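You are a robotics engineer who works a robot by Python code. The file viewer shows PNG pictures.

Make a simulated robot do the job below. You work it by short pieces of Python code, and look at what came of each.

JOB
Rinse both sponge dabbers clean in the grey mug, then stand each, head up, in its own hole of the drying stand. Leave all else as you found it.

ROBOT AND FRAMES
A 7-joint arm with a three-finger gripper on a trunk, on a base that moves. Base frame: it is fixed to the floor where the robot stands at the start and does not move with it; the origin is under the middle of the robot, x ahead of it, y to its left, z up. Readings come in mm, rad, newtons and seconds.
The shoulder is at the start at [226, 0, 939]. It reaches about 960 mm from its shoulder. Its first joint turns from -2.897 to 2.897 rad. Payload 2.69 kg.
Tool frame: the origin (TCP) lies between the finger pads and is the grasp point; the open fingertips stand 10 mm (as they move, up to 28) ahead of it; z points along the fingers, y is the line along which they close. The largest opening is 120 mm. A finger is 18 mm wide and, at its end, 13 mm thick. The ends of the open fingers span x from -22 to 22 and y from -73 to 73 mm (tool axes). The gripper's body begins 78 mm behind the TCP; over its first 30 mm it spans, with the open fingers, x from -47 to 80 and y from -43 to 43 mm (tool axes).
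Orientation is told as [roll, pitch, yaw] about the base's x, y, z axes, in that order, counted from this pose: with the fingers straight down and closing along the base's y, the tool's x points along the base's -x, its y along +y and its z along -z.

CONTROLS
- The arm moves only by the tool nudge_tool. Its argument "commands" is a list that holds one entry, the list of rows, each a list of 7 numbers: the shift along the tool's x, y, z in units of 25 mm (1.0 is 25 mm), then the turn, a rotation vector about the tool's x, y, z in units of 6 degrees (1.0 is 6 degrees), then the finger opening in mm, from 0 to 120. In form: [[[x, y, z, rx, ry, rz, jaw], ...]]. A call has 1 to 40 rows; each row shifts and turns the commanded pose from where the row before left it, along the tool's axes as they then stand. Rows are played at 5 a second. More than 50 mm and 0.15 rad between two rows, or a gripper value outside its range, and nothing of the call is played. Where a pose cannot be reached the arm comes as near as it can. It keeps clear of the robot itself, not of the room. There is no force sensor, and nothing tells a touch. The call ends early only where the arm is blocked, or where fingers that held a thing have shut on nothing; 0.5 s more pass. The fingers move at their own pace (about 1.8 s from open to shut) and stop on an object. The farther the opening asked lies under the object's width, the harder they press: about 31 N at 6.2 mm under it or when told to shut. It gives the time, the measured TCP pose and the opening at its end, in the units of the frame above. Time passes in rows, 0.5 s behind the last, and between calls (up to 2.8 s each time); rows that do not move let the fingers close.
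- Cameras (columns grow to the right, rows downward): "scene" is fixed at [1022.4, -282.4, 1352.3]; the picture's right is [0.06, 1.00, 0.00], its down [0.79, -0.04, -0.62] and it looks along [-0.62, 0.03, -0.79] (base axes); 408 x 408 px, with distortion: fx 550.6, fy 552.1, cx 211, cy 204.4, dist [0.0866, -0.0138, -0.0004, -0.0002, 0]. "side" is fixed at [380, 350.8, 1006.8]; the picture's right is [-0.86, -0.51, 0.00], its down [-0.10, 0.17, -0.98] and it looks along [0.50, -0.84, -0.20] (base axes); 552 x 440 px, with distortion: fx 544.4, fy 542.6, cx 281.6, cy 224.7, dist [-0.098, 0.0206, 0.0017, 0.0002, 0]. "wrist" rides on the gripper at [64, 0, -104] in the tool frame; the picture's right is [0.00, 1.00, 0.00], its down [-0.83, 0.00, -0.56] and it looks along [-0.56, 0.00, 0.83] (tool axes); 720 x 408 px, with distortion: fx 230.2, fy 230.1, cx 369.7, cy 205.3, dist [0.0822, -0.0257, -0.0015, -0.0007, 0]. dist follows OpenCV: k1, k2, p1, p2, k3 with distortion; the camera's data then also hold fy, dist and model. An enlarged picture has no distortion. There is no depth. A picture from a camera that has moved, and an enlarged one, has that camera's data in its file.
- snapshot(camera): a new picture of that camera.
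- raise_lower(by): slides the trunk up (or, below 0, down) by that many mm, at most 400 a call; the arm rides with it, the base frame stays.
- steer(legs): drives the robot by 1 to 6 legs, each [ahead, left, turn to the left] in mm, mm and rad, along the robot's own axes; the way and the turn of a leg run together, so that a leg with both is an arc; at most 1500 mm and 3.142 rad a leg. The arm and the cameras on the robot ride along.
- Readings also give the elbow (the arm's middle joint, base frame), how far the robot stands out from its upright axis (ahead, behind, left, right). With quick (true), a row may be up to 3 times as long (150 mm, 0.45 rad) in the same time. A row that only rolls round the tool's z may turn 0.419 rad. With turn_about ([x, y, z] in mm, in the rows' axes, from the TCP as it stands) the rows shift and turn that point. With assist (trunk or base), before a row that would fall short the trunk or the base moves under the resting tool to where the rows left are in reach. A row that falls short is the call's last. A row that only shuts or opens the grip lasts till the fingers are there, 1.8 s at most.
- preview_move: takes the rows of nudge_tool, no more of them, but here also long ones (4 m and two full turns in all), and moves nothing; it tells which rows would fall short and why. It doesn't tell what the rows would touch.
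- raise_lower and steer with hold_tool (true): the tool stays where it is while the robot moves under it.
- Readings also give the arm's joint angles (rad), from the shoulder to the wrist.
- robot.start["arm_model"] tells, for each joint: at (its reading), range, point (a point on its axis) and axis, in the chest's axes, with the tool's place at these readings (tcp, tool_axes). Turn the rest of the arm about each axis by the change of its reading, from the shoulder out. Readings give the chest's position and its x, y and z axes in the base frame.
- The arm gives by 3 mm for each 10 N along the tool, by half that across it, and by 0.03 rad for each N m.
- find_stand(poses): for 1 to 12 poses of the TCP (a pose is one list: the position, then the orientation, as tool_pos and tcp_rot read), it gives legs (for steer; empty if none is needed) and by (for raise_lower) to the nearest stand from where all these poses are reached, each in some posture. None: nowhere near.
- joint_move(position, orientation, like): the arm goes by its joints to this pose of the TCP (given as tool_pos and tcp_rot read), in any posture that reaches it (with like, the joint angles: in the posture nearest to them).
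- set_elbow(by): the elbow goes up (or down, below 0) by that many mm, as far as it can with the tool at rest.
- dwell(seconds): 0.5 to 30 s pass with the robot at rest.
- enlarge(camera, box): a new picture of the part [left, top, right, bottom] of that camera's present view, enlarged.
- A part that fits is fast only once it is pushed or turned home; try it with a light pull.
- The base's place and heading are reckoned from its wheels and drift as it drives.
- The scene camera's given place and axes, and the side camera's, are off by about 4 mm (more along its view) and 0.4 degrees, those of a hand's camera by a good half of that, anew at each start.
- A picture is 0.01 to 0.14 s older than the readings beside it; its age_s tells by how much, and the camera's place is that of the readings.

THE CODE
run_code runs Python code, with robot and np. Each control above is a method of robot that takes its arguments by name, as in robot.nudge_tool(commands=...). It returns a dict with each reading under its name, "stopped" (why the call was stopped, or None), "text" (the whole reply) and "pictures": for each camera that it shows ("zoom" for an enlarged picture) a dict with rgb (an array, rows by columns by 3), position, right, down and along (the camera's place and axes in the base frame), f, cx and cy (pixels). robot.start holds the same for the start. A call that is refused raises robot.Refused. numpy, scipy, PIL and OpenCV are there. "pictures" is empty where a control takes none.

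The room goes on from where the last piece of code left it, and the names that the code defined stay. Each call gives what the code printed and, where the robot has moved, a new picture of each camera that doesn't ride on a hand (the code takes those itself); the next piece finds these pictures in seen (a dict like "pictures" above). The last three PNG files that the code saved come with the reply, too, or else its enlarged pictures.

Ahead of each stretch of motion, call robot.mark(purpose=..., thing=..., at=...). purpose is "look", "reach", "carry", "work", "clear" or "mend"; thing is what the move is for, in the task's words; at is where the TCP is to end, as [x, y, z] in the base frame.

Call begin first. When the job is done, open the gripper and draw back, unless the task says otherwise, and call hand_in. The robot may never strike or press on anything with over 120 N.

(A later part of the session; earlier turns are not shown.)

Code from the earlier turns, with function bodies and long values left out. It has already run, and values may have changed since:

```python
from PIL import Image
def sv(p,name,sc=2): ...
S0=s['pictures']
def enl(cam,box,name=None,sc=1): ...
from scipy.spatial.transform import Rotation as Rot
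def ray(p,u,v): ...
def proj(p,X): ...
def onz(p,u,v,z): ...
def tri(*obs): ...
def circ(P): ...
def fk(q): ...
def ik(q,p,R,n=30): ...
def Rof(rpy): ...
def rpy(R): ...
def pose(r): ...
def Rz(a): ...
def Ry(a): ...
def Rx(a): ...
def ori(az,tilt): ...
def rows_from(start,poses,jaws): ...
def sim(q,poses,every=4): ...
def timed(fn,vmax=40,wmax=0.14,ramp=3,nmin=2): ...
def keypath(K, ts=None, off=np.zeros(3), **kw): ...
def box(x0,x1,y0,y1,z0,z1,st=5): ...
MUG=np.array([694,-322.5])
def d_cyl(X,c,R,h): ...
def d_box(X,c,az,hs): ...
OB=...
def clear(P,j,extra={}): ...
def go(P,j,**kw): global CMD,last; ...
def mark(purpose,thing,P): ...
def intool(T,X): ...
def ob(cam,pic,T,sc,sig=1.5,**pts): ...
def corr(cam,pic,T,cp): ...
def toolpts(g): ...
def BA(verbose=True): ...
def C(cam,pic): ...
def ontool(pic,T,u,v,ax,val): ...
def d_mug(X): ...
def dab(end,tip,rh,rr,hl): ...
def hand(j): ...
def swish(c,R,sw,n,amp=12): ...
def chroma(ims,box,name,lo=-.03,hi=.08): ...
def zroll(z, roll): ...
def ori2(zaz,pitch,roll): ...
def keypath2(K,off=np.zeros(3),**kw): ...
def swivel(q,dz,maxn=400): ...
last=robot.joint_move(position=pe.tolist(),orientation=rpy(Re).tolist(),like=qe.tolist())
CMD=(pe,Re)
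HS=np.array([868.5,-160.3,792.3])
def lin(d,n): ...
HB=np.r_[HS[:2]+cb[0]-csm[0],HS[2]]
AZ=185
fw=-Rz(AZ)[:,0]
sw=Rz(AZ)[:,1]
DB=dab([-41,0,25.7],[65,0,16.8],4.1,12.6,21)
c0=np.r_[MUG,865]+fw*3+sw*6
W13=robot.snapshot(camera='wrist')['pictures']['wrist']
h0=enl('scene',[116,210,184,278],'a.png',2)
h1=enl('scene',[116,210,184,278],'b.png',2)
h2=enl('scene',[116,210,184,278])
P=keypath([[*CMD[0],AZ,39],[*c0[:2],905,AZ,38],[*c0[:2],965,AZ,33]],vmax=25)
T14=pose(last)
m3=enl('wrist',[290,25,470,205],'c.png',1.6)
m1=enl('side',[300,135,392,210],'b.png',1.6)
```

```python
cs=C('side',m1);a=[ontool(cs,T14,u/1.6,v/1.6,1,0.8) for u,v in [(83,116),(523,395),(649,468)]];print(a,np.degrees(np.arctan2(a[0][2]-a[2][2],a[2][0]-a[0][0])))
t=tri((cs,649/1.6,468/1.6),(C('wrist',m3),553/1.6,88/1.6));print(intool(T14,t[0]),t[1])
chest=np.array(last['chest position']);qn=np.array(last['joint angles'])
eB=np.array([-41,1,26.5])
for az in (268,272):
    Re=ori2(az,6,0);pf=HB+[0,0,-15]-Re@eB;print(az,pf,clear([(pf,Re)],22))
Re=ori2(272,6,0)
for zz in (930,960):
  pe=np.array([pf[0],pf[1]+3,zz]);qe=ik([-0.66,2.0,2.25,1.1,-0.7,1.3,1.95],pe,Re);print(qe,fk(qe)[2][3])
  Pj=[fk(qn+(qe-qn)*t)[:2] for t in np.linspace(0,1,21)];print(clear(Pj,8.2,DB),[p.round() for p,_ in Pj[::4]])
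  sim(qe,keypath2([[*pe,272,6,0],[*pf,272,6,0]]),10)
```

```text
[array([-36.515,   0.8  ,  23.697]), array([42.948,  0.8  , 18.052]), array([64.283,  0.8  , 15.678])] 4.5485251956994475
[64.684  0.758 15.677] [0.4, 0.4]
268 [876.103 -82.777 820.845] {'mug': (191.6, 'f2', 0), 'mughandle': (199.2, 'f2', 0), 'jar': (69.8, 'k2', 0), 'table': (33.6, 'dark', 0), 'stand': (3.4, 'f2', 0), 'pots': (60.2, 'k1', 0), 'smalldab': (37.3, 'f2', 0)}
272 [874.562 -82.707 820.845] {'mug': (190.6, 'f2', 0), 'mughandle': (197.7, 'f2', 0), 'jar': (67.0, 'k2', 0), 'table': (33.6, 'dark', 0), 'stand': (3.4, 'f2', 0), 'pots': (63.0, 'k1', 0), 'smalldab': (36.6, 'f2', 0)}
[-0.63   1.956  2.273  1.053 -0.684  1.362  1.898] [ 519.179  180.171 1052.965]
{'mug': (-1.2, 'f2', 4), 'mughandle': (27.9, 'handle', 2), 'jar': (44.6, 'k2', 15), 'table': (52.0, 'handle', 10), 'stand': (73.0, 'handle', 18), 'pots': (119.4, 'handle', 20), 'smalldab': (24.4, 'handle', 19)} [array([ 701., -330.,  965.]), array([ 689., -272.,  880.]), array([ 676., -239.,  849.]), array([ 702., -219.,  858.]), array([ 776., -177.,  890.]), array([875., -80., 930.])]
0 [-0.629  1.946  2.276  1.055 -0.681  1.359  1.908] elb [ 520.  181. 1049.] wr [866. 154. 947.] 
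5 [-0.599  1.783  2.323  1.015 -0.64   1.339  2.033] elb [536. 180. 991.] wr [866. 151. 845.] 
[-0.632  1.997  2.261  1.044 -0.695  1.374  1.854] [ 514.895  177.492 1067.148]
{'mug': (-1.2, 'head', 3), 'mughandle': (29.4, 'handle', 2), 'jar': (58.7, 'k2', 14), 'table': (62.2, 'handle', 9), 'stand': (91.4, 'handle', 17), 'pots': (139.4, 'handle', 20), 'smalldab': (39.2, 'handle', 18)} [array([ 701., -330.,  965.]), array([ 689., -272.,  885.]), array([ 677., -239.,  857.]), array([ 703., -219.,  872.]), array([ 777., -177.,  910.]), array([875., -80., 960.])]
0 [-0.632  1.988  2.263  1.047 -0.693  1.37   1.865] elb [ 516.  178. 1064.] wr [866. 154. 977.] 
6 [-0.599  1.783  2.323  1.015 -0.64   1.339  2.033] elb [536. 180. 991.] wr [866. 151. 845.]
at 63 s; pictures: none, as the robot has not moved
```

```python
eB=np.array([-40.6,1,24.3]);Re=ori2(273,4.7,0);pf=HB+[0,0,-15]-Re@eB;print(pf)
for mid,zz in (([780,-150,985,240,-35],935),([800,-120,980,250,-45],925),([800,-110,975,235,-48],925),([820,-95,965,255,-55],915)):
  Pa=keypath([[*CMD[0],AZ,33],mid],vmax=35)
  qa=sim(qn,Pa,0);print(len(Pa),qa,fk(qa)[2][3],clear(Pa,8.2,DB)['mug'],robot.preview_move(commands=[rows_from(CMD,Pa,0)])['text'])
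  pe=np.array([pf[0],pf[1]+3,zz]);qe=ik([-0.63,2.0,2.3,1.1,-0.7,1.3,1.95],pe,Re);print(qe,fk(qe)[2][3])
  Pj=[fk(qa+(qe-qa)*t)[:2] for t in np.linspace(0,1,21)];print(clear(Pj,8.2,DB),[p.round() for p,_ in Pj[::4]])
```

```text
[874.239 -83.883 819.755]
14 [-0.43   1.753  1.133  0.999  1.001  1.911  1.24 ] [ 559.607  117.574 1018.701] (35.8, 'head', 0) every row is in reach
[-0.637  1.972  2.284  1.083 -0.728  1.347  1.918] [ 516.441  181.389 1057.903]
{'mug': (79.8, 'handle', 9), 'mughandle': (116.3, 'f1', 9), 'jar': (92.6, 'handle', 7), 'table': (142.0, 'handle', 20), 'stand': (99.3, 'handle', 20), 'pots': (123.1, 'handle', 20), 'smalldab': (38.9, 'handle', 18)} [array([ 780., -150.,  985.]), array([ 763., -169.,  970.]), array([ 760., -177.,  960.]), array([ 779., -170.,  953.]), array([ 819., -141.,  946.]), array([874., -81., 935.])]
16 [-0.523  1.669  1.081  1.01   0.948  1.817  1.155] [551.362 151.524 990.632] (35.8, 'head', 0) every row is in reach
[-0.636  1.957  2.288  1.084 -0.724  1.344  1.932] [ 518.019  182.122 1052.835]
{'mug': (94.1, 'handle', 10), 'mughandle': (127.4, 'f1', 10), 'jar': (87.1, 'handle', 7), 'table': (132.0, 'handle', 20), 'stand': (89.3, 'handle', 20), 'pots': (117.1, 'handle', 20), 'smalldab': (31.4, 'handle', 18)} [array([ 800., -120.,  980.]), array([ 781., -148.,  968.]), array([ 776., -161.,  957.]), array([ 791., -158.,  948.]), array([ 825., -134.,  937.]), array([874., -81., 925.])]
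15 [-0.372  1.71   1.122  0.69   0.911  2.057  1.466] [ 568.653   99.294 1003.938] (36.0, 'head', 0) every row is in reach
[-0.636  1.957  2.288  1.084 -0.724  1.344  1.932] [ 518.019  182.122 1052.835]
{'mug': (112.0, 'handle', 11), 'mughandle': (140.6, 'handle', 12), 'jar': (93.9, 'handle', 0), 'table': (132.0, 'handle', 20), 'stand': (89.3, 'handle', 20), 'pots': (117.1, 'handle', 20), 'smalldab': (36.8, 'handle', 19)} [array([ 800., -110.,  975.]), array([ 792., -136.,  979.]), array([ 789., -152.,  976.]), array([ 801., -153.,  967.]), array([ 831., -133.,  951.]), array([874., -81., 925.])]
17 [-0.572  1.578  1.046  0.976  0.898  1.756  1.171] [546.042 169.349 958.898] (35.9, 'head', 0) every row is in reach
[-0.634  1.942  2.293  1.084 -0.72   1.341  1.946] [ 519.62   182.746 1047.625]
{'mug': (106.3, 'f2', 10), 'mughandle': (134.7, 'f1', 11), 'jar': (81.9, 'k2', 16), 'table': (122.0, 'handle', 20), 'stand': (79.3, 'handle', 20), 'pots': (111.7, 'handle', 20), 'smalldab': (24.7, 'handle', 18)} [array([820., -95., 965.]), array([ 800., -130.,  959.]), array([ 793., -148.,  951.]), array([ 803., -149.,  940.]), array([ 832., -128.,  928.]), array([874., -81., 915.])]
at 63 s; pictures: scene, side
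```

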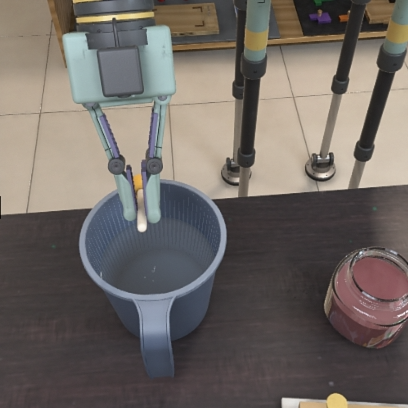

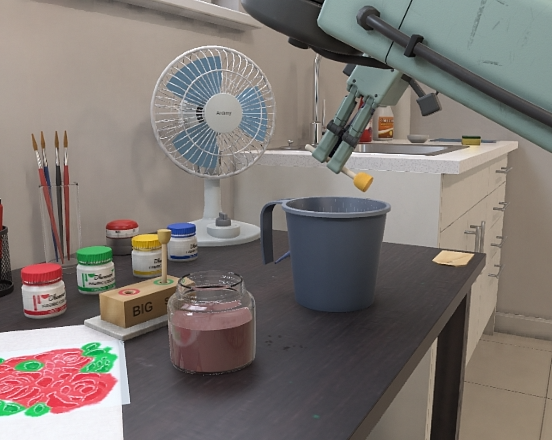

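```python
Pa=keypath([[*CMD[0],AZ,33],[778,-155,985,240,-35]],vmax=35,wmax=0.13)
pe=np.array([pf[0],pf[1]+3,937]);qe=ik([-0.63,2.0,2.3,1.1,-0.7,1.3,1.95],pe,Re)
mark('carry','big sponge dabber to the BIG hole of the drying stand',[(pe,Re)])
r=go(Pa,0)
assert r['stopped'] is None
qa=np.array(r['joint angles']);cl=clear([fk(qa+(qe-qa)*t)[:2] for t in np.linspace(0,1,21)],8.2,DB);print(cl);assert min(v[0] for v in cl.values())>30
last=robot.joint_move(position=pe.tolist(),orientation=rpy(Re).tolist(),like=qe.tolist());print(last['text'])
CMD=(pe,Re);T15=pose(last);print(T15[0]-pe,np.degrees(Rot.from_matrix(T15[1]@Re.T).as_rotvec()))
k1=enl('side',[60,120,180,225],'a.png',2)
m3=enl('wrist',[290,25,470,205],'b.png',1.6)
k3=enl('wrist',[310,205,430,335],'c.png',1.6)
```

```text
t: 66.0
tool_pos: [777.2, -154.5, 986.2]
tcp_rot: [0.0, 0.612, 1.045]
finger_gap: 8.2
joint angles: [-0.433, 1.782, 1.183, 0.995, 0.951, 1.885, 1.255]
elbow: [555.4, 116.4, 1027.6]
joints allow a turn about the tool's z of: [1.745, -4.538]
trunk travel left (down, up): [-516.0, 98.0]
robot x, y, heading: [2.1, 1.9, -0.0]
stands out: [906.0, 306.0, 306.0, 306.0]
chest position: [127.0, 0.2, 938.5]
chest axes: [[1.0, 0.0, -0.0001], [0.0, 1.0, 0.0], [0.0001, 0.0, 1.0]]
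err [-0.8  0.5  1.2] [-0.056  0.033 -0.126]
{'mug': (82.2, 'handle', 9), 'mughandle': (117.6, 'f1', 9), 'jar': (94.2, 'handle', 8), 'table': (144.0, 'handle', 20), 'stand': (101.3, 'handle', 20), 'pots': (124.4, 'handle', 20), 'smalldab': (40.5, 'handle', 18)}
t: 68.7
tool_pos: [874.3, -80.4, 936.7]
tcp_rot: [0.016, 1.49, 1.641]
finger_gap: 8.2
joint angles: [-0.675, 1.927, 2.169, 1.079, -0.618, 1.311, 1.864]
elbow: [512.6, 191.9, 1043.8]
trunk travel left (down, up): [-516.0, 98.0]
robot x, y, heading: [2.1, 1.9, -0.0]
stands out: [912.0, 306.0, 306.0, 306.0]
chest position: [126.9, 0.2, 938.5]
chest axes: [[1.0, 0.0, 0.0], [0.0, 1.0, 0.0], [0.0, 0.0, 1.0]]
[ 0.061  0.483 -0.3  ] [-0.075  0.07   0.109]
at 69 s; pictures: scene, side, a.png, b.png, c.png
```

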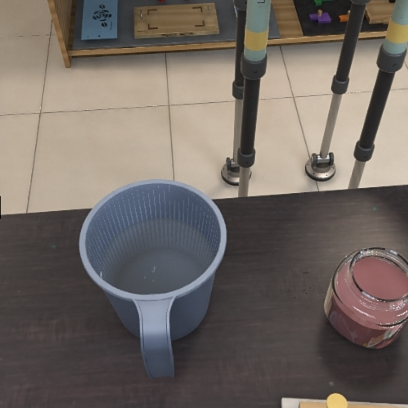

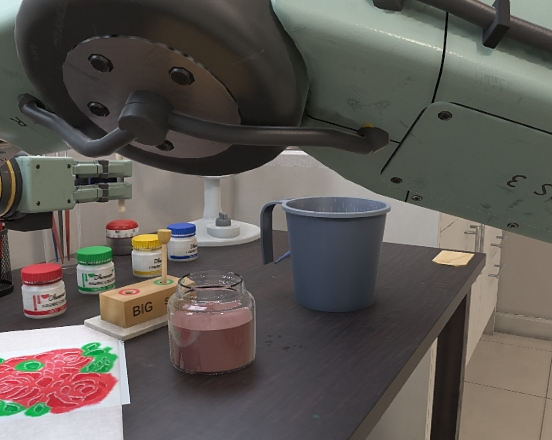

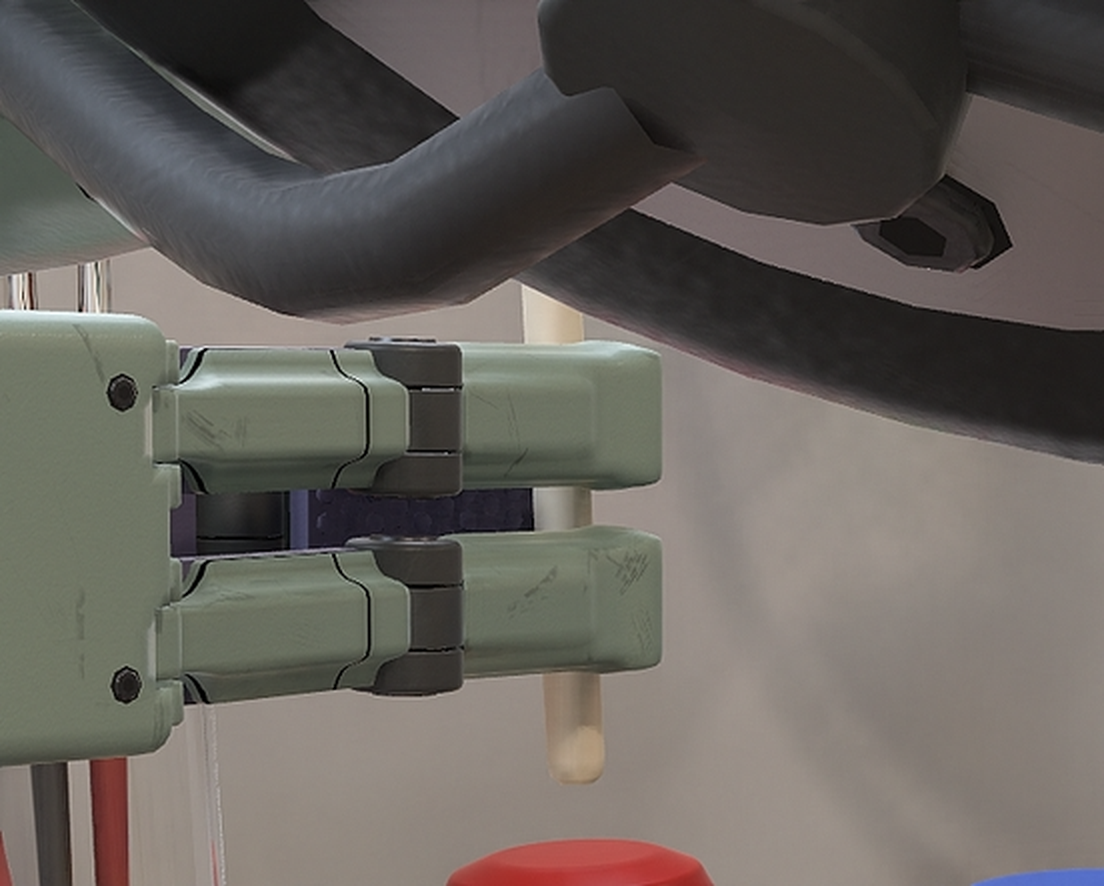

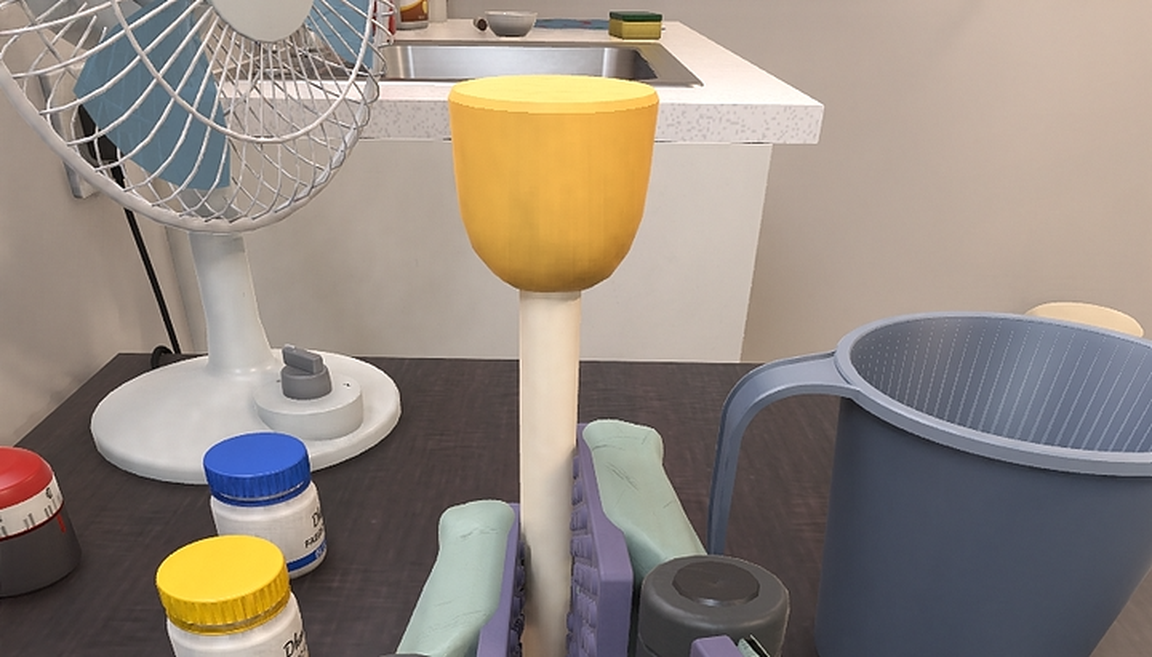

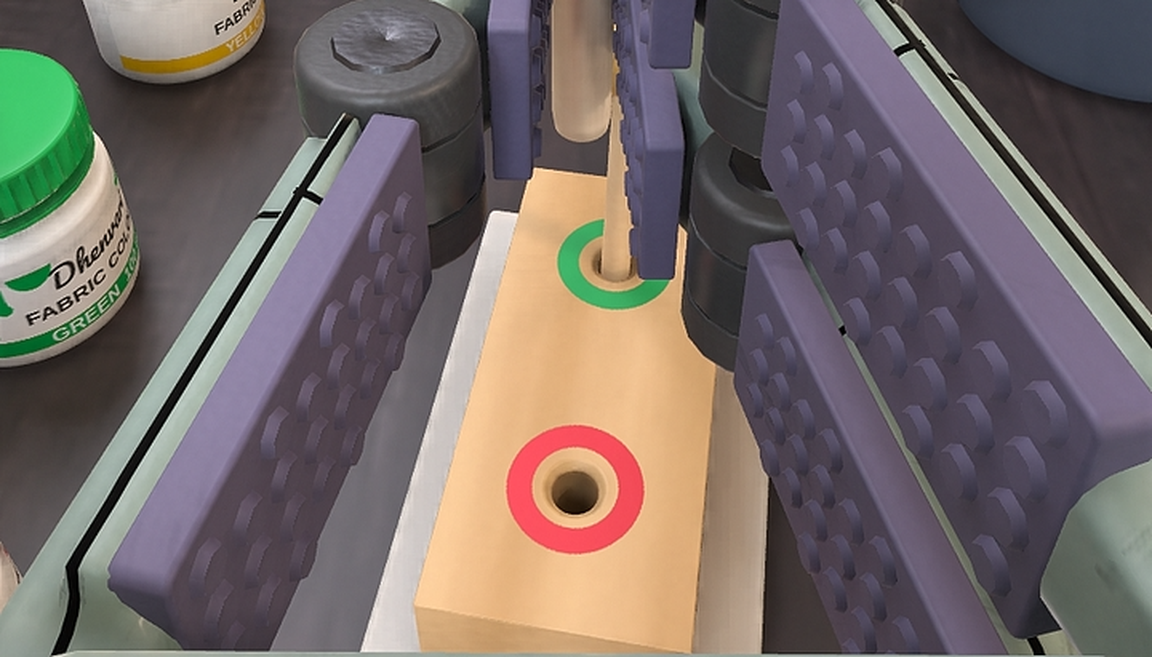

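```python
cs=C('side',k1);cw=C('wrist',k3)
a=[ontool(cs,T15,u/2,v/2,1,1.15) for u,v in [(553,320),(562,508),(577,755),(577,783)]];print(a,np.degrees(np.arctan2(a[2][2]-a[0][2],a[0][0]-a[2][0])))
e=tri((cs,577/2,755/2),(cw,581/1.6,113/1.6));print(e,intool(T15,e[0]))
print('screws',ontool(cs,T15,122/2,392/2,1,42),ontool(cs,T15,125/2,684/2,1,42))
print('hole',onz(cw,575.5/1.6,486/1.6,HS[2]),HB)
```

```text
[array([25.806,  1.15 , 17.951]), array([-0.873,  1.15 , 19.699]), array([-36.594,   1.15 ,  22.67 ]), array([-40.667,   1.15 ,  22.67 ])] 4.324066697263668
(array([873.95 , -99.967, 898.492]), [0.09, 0.09]) [-36.51    1.362  22.539]
screws [ 16.839  42.    -92.916] [-17.209  42.    -93.009]
hole [ 874.343 -105.986  792.3  ] [ 874.333 -104.798  792.3  ]
at 69 s; pictures: none, as the robot has not moved
```

```python
eB=np.array([-40.6,1.3,23.5]);Ri=ori2(273,4.5,0);HB=np.array([874.3,-105.1,792.3])
tgt=HB+[0,0,4]-Ri@eB;print(tgt)
P=keypath2([[*CMD[0],273,4.7,0],[*tgt,273,4.5,0]],vmax=18,ramp=4)
print(len(P),clear(P,8.2,DB))
mark('carry','big sponge dabber to the BIG hole of the drying stand',P)
r=go(P,0);T16=pose(last)
k3=enl('wrist',[335,200,405,270],'c.png',1.6)
```

```text
[874.539 -84.818 838.619]
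10 {'mug': (189.7, 'f2', 6), 'mughandle': (197.3, 'head', 9), 'jar': (73.3, 'k2', 9), 'table': (45.7, 'handle', 9), 'stand': (3.0, 'handle', 9), 'pots': (71.6, 'k1', 9), 'smalldab': (34.4, 'f2', 9)}
t: 71.0
tool_pos: [874.1, -84.5, 838.5]
tcp_rot: [0.016, 1.49, 1.639]
finger_gap: 8.2
joint angles: [-0.665, 1.745, 2.154, 1.049, -0.506, 1.274, 1.957]
elbow: [527.0, 196.8, 984.6]
joints allow a turn about the tool's z of: [1.571, -5.061]
trunk travel left (down, up): [-516.0, 98.0]
robot x, y, heading: [2.1, 1.9, -0.0]
stands out: [914.0, 306.0, 306.0, 306.0]
chest position: [126.9, 0.2, 939.2]
chest axes: [[1.0, 0.0, -0.0001], [0.0, 1.0, 0.0], [0.0001, 0.0, 1.0]]
err [-0.439  0.318 -0.119] [ 0.125  0.081 -0.006]
at 71 s; pictures: scene, side, c.png
```

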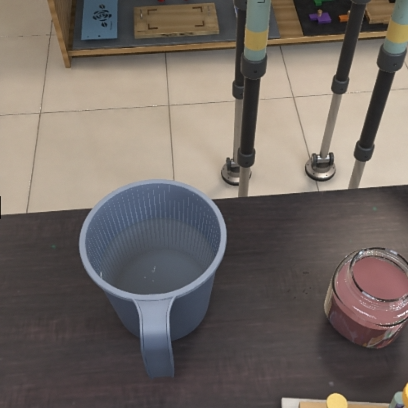

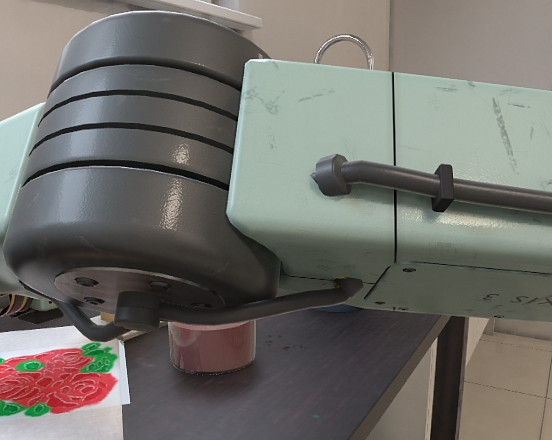

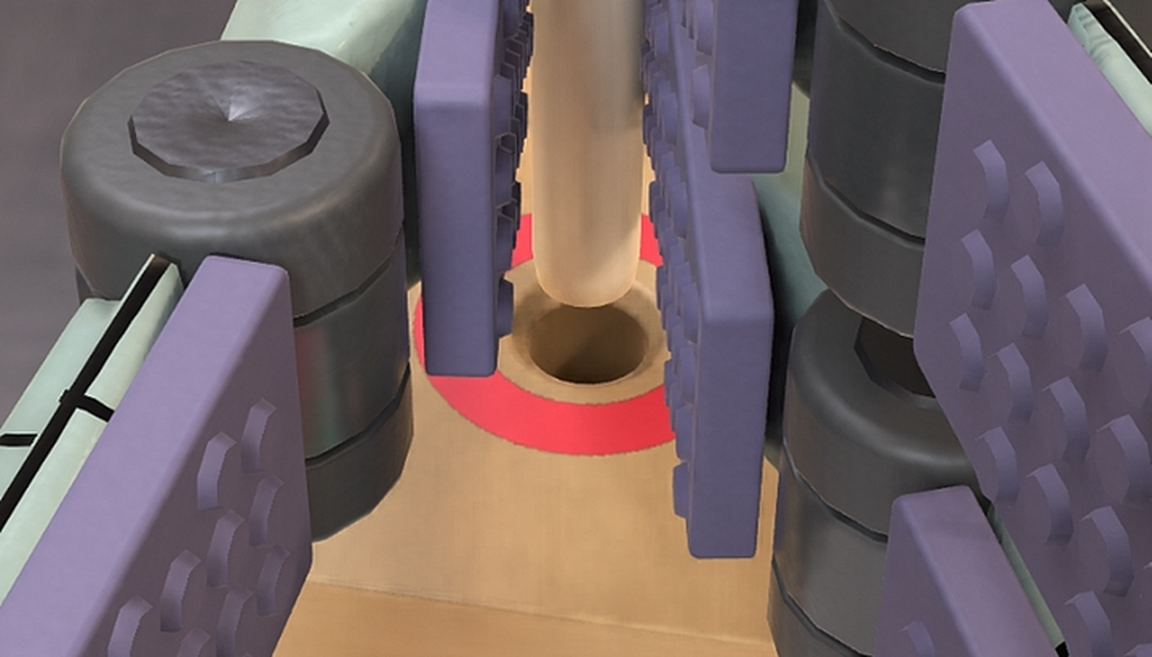

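```python
P=[(CMD[0]+np.array([0,-0.4,-z]),CMD[1]) for z in (2.5,5.5,8.5,12,16,19.2)]
print(clear(P[-1:],8.2))
mark('carry','big sponge dabber into the BIG hole of the drying stand',P)
r=go(P,0);T17=pose(last)
k3=enl('wrist',[335,200,405,270],'c.png',1.6)
m3=enl('wrist',[290,25,470,205],'b.png',1.6)
```

```text
{'mug': (193.6, 'f2', 0), 'mughandle': (197.2, 'f2', 0), 'jar': (73.2, 'k2', 0), 'table': (29.7, 'dark', 0), 'stand': (2.7, 'f2', 0), 'pots': (70.2, 'k1', 0), 'smalldab': (34.5, 'f2', 0)}
t: 72.5
tool_pos: [875.2, -85.8, 820.6]
tcp_rot: [0.029, 1.486, 1.649]
finger_gap: 8.2
joint angles: [-0.656, 1.707, 2.155, 1.026, -0.485, 1.278, 1.97]
elbow: [528.7, 195.6, 969.7]
joints allow a turn about the tool's z of: [1.571, -5.061]
trunk travel left (down, up): [-516.0, 98.0]
robot x, y, heading: [2.1, 1.9, -0.0]
stands out: [915.0, 306.0, 306.0, 306.0]
chest position: [126.8, 0.3, 939.2]
chest axes: [[1.0, 0.0001, 0.0], [-0.0001, 1.0, -0.0001], [0.0, 0.0001, 1.0]]
err [ 0.661 -0.582  1.181] [ 0.349  0.159 -0.175]
at 73 s; pictures: scene, side, c.png, b.png
```

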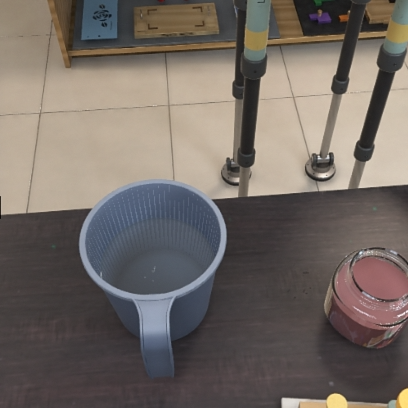

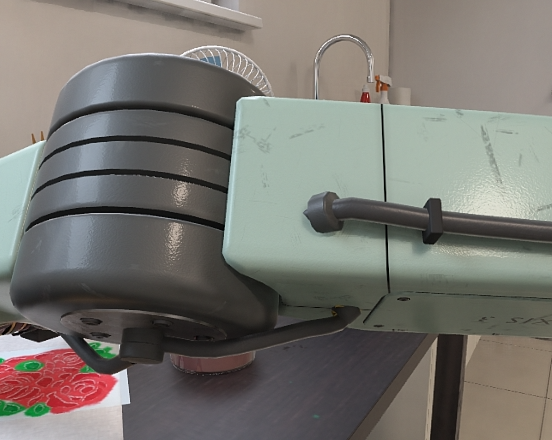

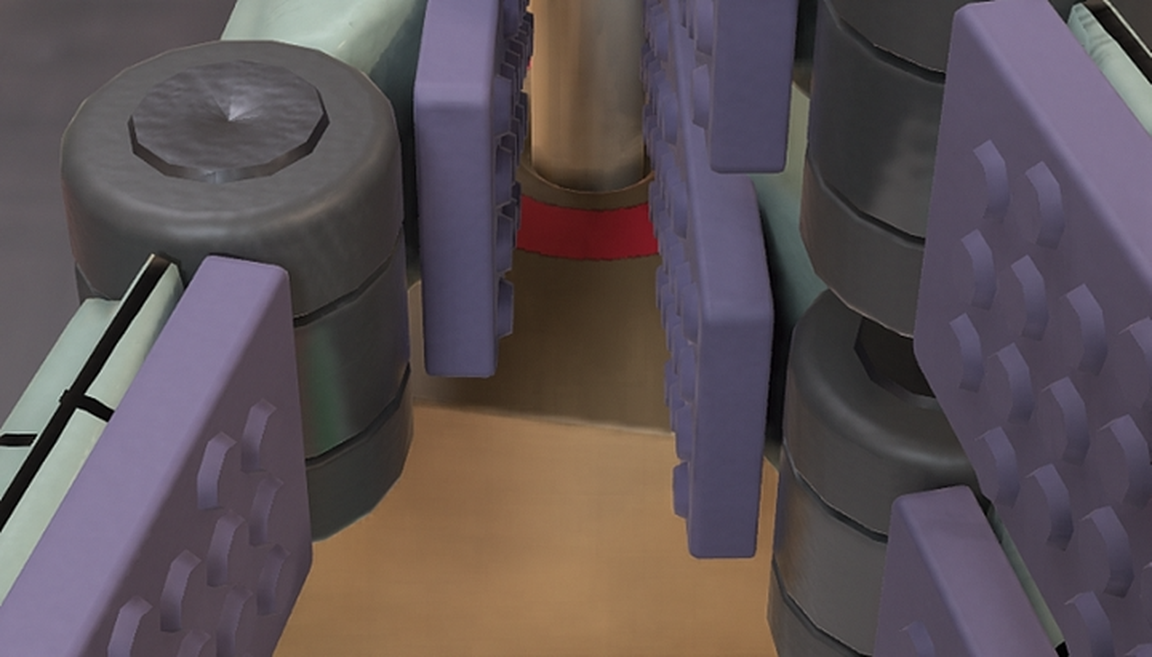

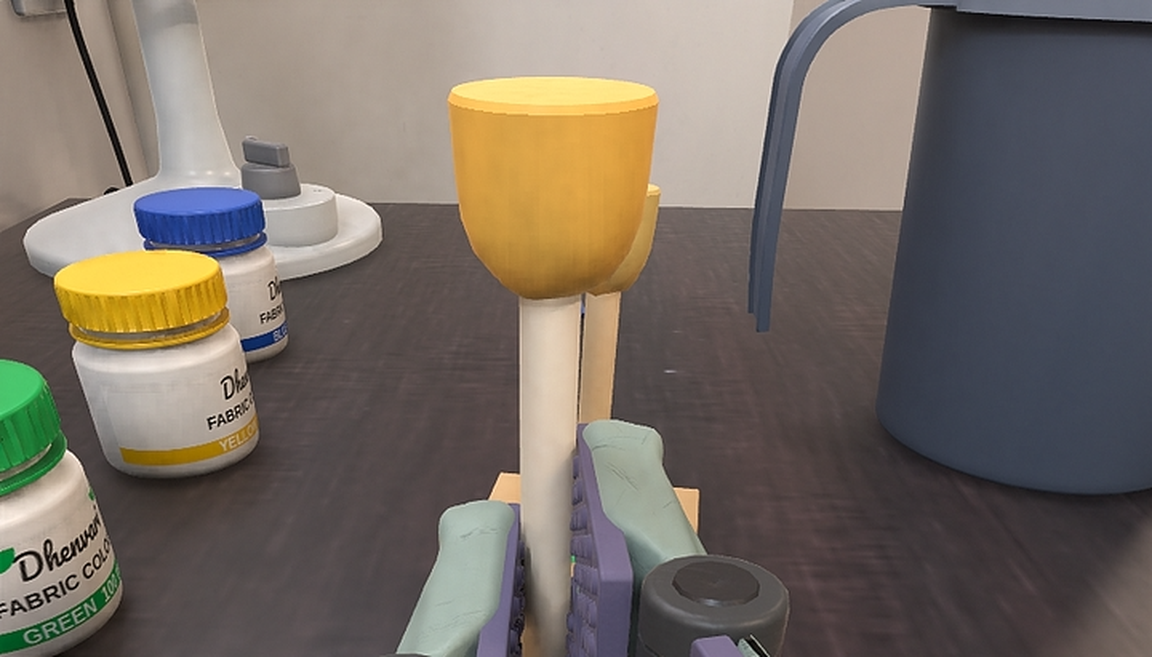

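```python
mark('clear','big sponge dabber',[CMD])
r=go([CMD,CMD],32);T18=pose(last)
m4=enl('wrist',[280,60,460,240],'b.png',1.6)
```

```text
t: 73.5
tool_pos: [875.2, -85.9, 820.6]
tcp_rot: [0.04, 1.497, 1.662]
finger_gap: 31.6
joint angles: [-0.658, 1.702, 2.152, 1.025, -0.489, 1.281, 1.972]
elbow: [527.4, 194.4, 969.3]
joints allow a turn about the tool's z of: [1.571, -5.061]
trunk travel left (down, up): [-516.0, 98.0]
robot x, y, heading: [2.1, 1.9, -0.0]
stands out: [915.0, 306.0, 306.0, 306.0]
chest position: [126.9, 0.2, 939.2]
chest axes: [[1.0, 0.0, 0.0], [0.0, 1.0, 0.0], [0.0, 0.0, 1.0]]
err [ 0.661 -0.682  1.181] [-0.284  0.154 -0.06 ]
at 74 s; pictures: scene, side, b.png
```

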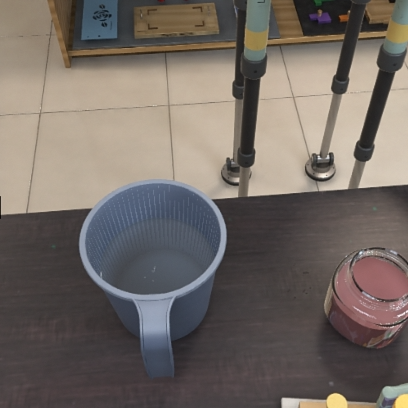

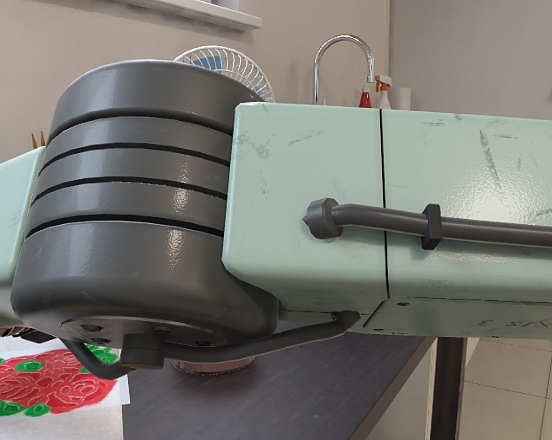

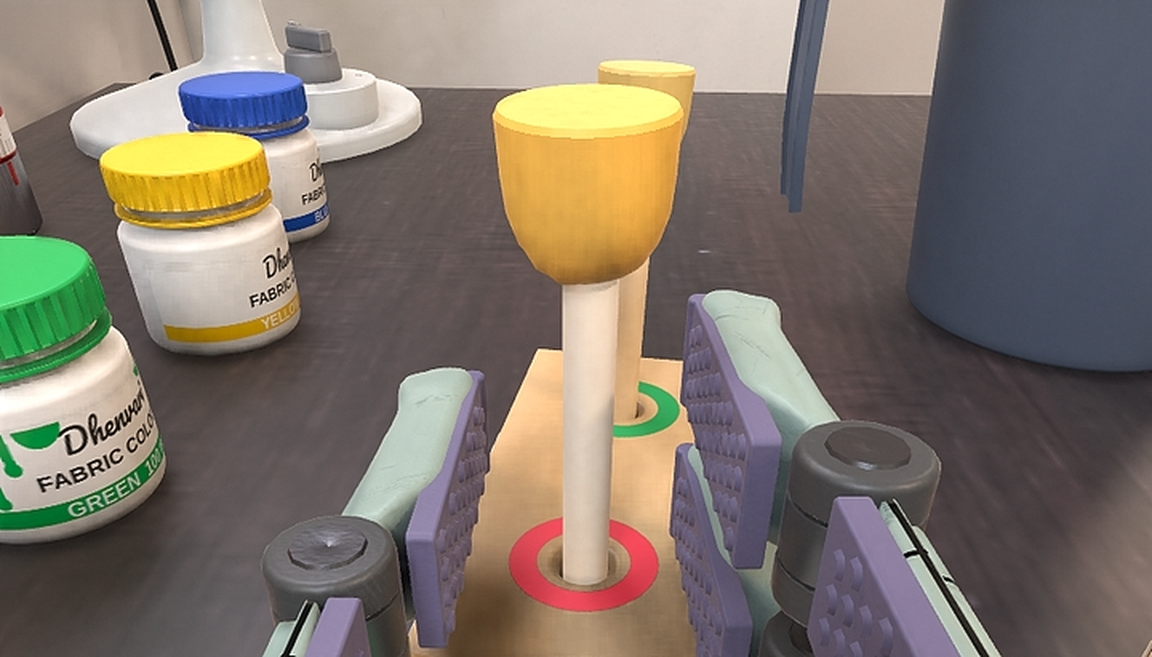

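```python
OB['bigdab']=lambda X:np.minimum(d_cyl(X,HB[:2],5.5,868),np.hypot(np.maximum(np.linalg.norm(X[:,:2]-HB[:2],axis=1)-15,0),X[:,2]-np.clip(X[:,2],848,868)))
P=keypath([[*CMD[0],273,-85.5],[872.7,-50,829,273,-85],[855,-20,900,273,-80],[830,-15,965,273,-72]],vmax=26)
j=np.interp(np.arange(len(P)),[2,len(P)-1],[32,120])
print(len(P),clear(P[:4],40),clear(P[4:],120));sim(np.array(last['joint angles']),P,20)
mark('clear','drying stand with both dabbers',P)
r=go(P,j)
n1=enl('side',[75,210,215,350],'a.png',2)
n2=enl('scene',[300,340,408,408],'b.png',2)
Wn=robot.snapshot(camera='wrist')['pictures']['wrist'];sv(Wn,'c.png',1.6)
```

```text
10 {'mug': (188.2, 'f2', 0), 'mughandle': (199.3, 'f2', 0), 'jar': (58.1, 'k2', 0), 'table': (30.2, 'dark', 0), 'stand': (3.2, 'f2', 0), 'pots': (54.5, 'k1', 0), 'smalldab': (41.2, 'f2', 0), 'bigdab': (8.5, 'f2', 1)} {'mug': (205.2, 'f2', 0), 'mughandle': (248.9, 'f2', 0), 'jar': (34.1, 'f2', 0), 'table': (93.9, 'dark', 0), 'stand': (81.7, 'f2', 0), 'pots': (62.3, 'f1', 0), 'smalldab': (113.0, 'f1', 0), 'bigdab': (60.0, 'f1', 0)}
0 [-0.668  1.706  2.154  1.029 -0.486  1.284  1.975] elb [527. 200. 968.] wr [862. 155. 838.] 
9 [-0.838  2.103  2.145  1.196 -0.454  1.351  1.768] elb [ 463.  218. 1105.] wr [ 818.  209. 1038.] 
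t: 76.0
tool_pos: [827.1, -15.7, 964.8]
tcp_rot: [-0.007, 1.259, 1.621]
finger_gap: 119.8
joint angles: [-0.915, 1.972, 1.892, 1.206, -0.206, 1.293, 1.627]
elbow: [454.2, 245.0, 1070.3]
joints allow a turn about the tool's z of: [1.92, -4.712]
trunk travel left (down, up): [-516.0, 98.0]
robot x, y, heading: [2.1, 1.9, -0.0]
stands out: [908.0, 306.0, 321.0, 306.0]
chest position: [126.8, 0.2, 938.5]
chest axes: [[1.0, 0.0, 0.0001], [0.0, 1.0, 0.0], [-0.0001, 0.0, 1.0]]
err [-2.9 -0.7 -0.2] [-0.129 -0.13   0.258]
at 77 s; pictures: scene, side, a.png, b.png, c.png
```

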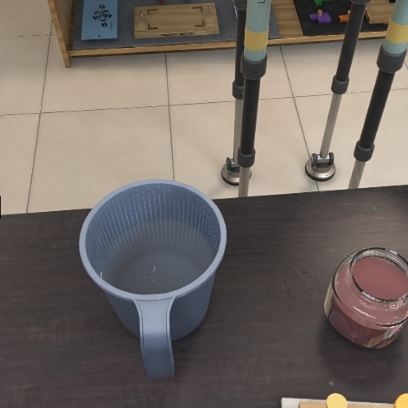

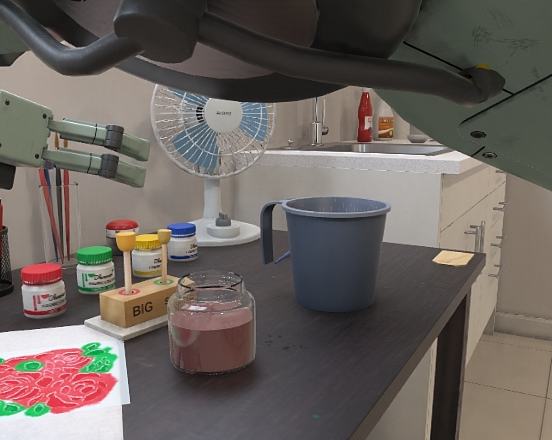

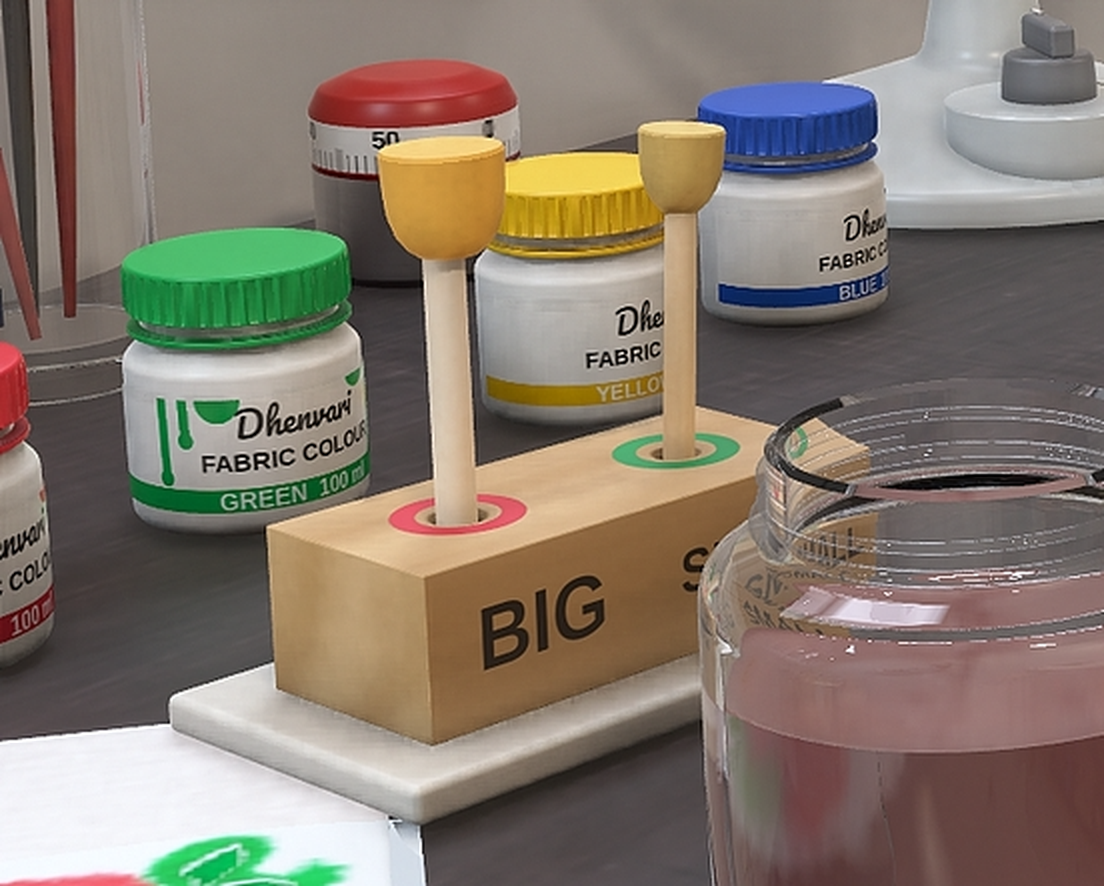

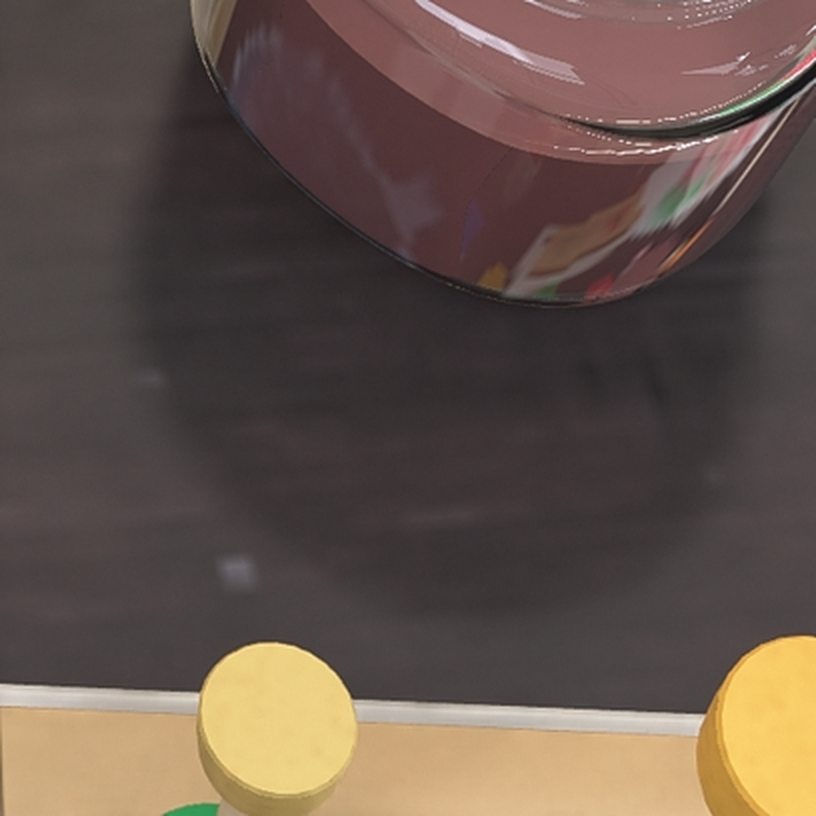

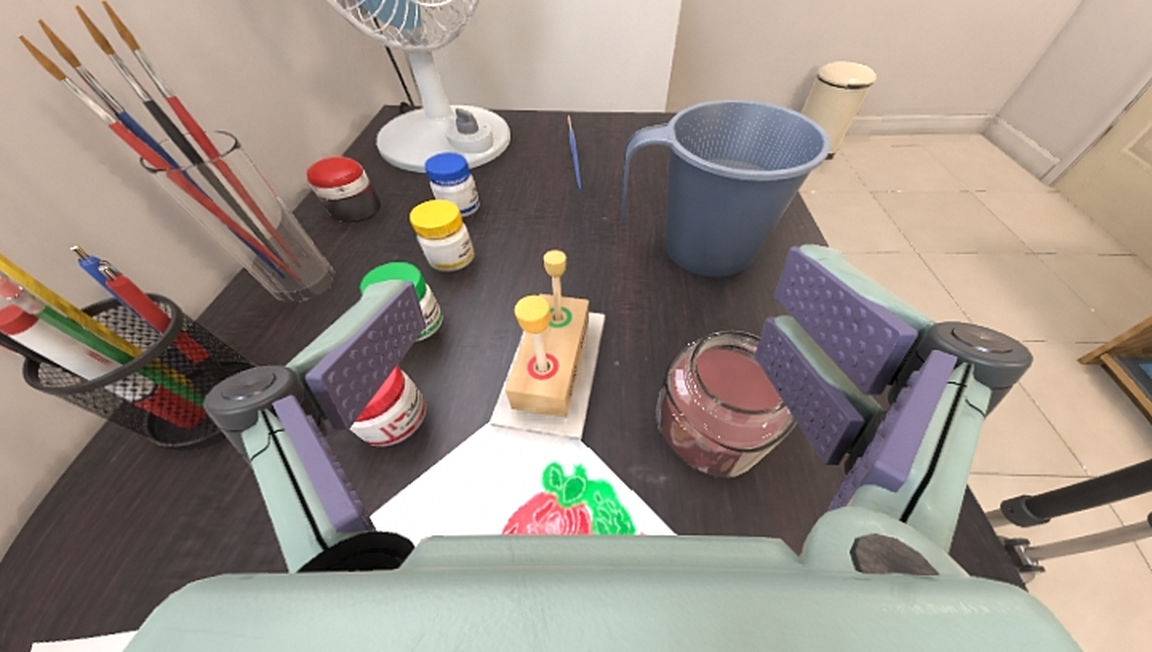

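```python
cs=C('side',n1);cw=C('wrist',Wn)
for n,a,b,hole,L in (('big',(441,150),(532,308),HB,105.3),('small',(681,129),(555,257),HS,100.4)):
    X,e=tri((cs,a[0]/2,a[1]/2),(cw,b[0]/1.6,b[1]/1.6));d=X-hole
    print(n,X,e,'depth',round(L-np.linalg.norm(d),1),'lean',round(np.degrees(np.arctan2(np.linalg.norm(d[:2]),d[2])),1))
Image.fromarray(np.hstack([S0['side']['rgb'],seen['side']['rgb']]).astype(np.uint8)).save('a.png')
Image.fromarray(np.clip(np.abs(S0['scene']['rgb'].astype(int)-seen['scene']['rgb'].astype(int))*3,0,255).astype(np.uint8)).resize((816,816)).save('b.png')
```

```text
big [ 876.258 -106.685  866.665] [0.19, 0.19] depth 30.9 lean 1.9
small [ 868.195 -166.107  861.386] [0.39, 0.39] depth 31.1 lean 4.8
at 77 s; pictures: a.png, b.png
```

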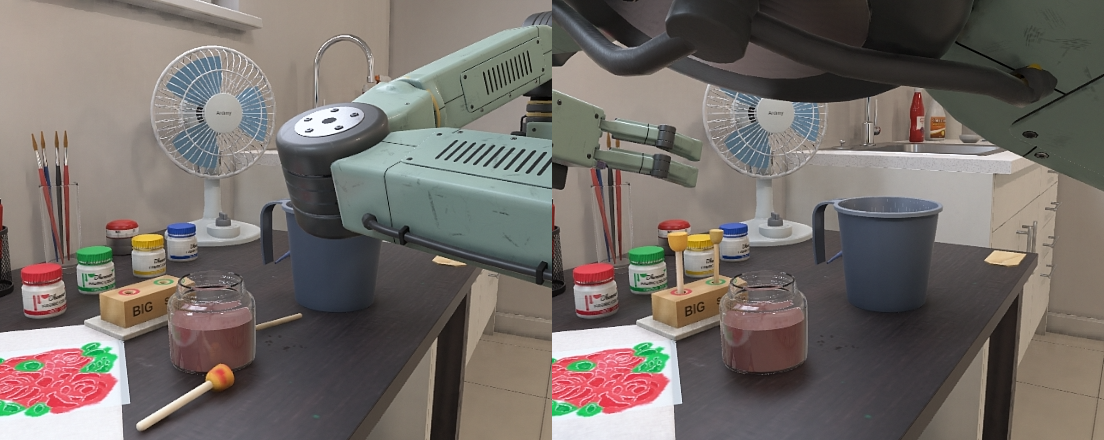

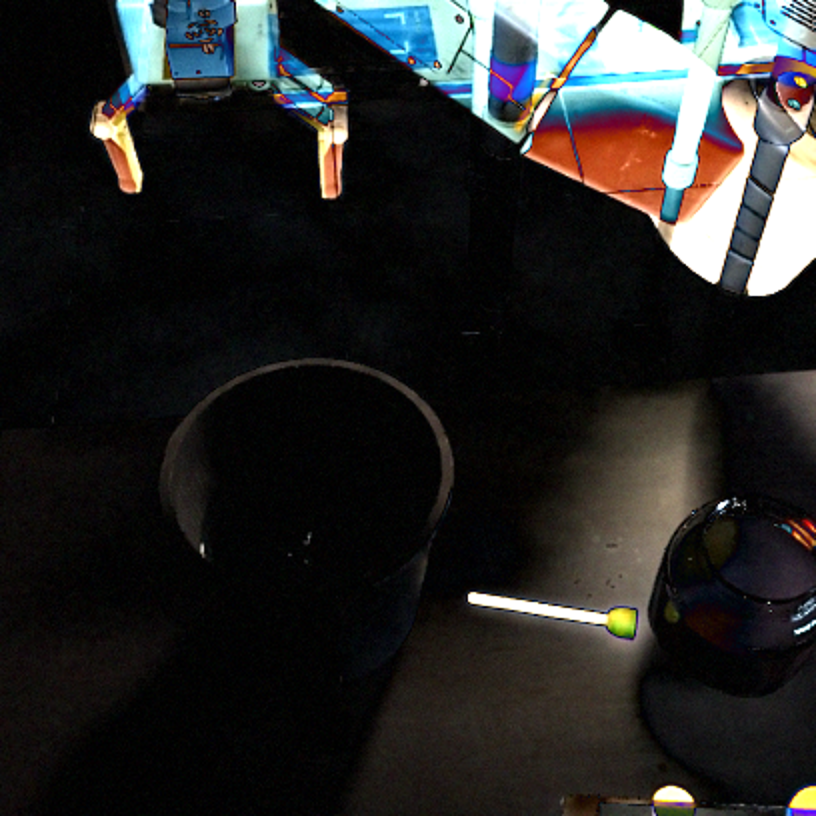

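Request:
hand_in()

```text
Handed in.
```

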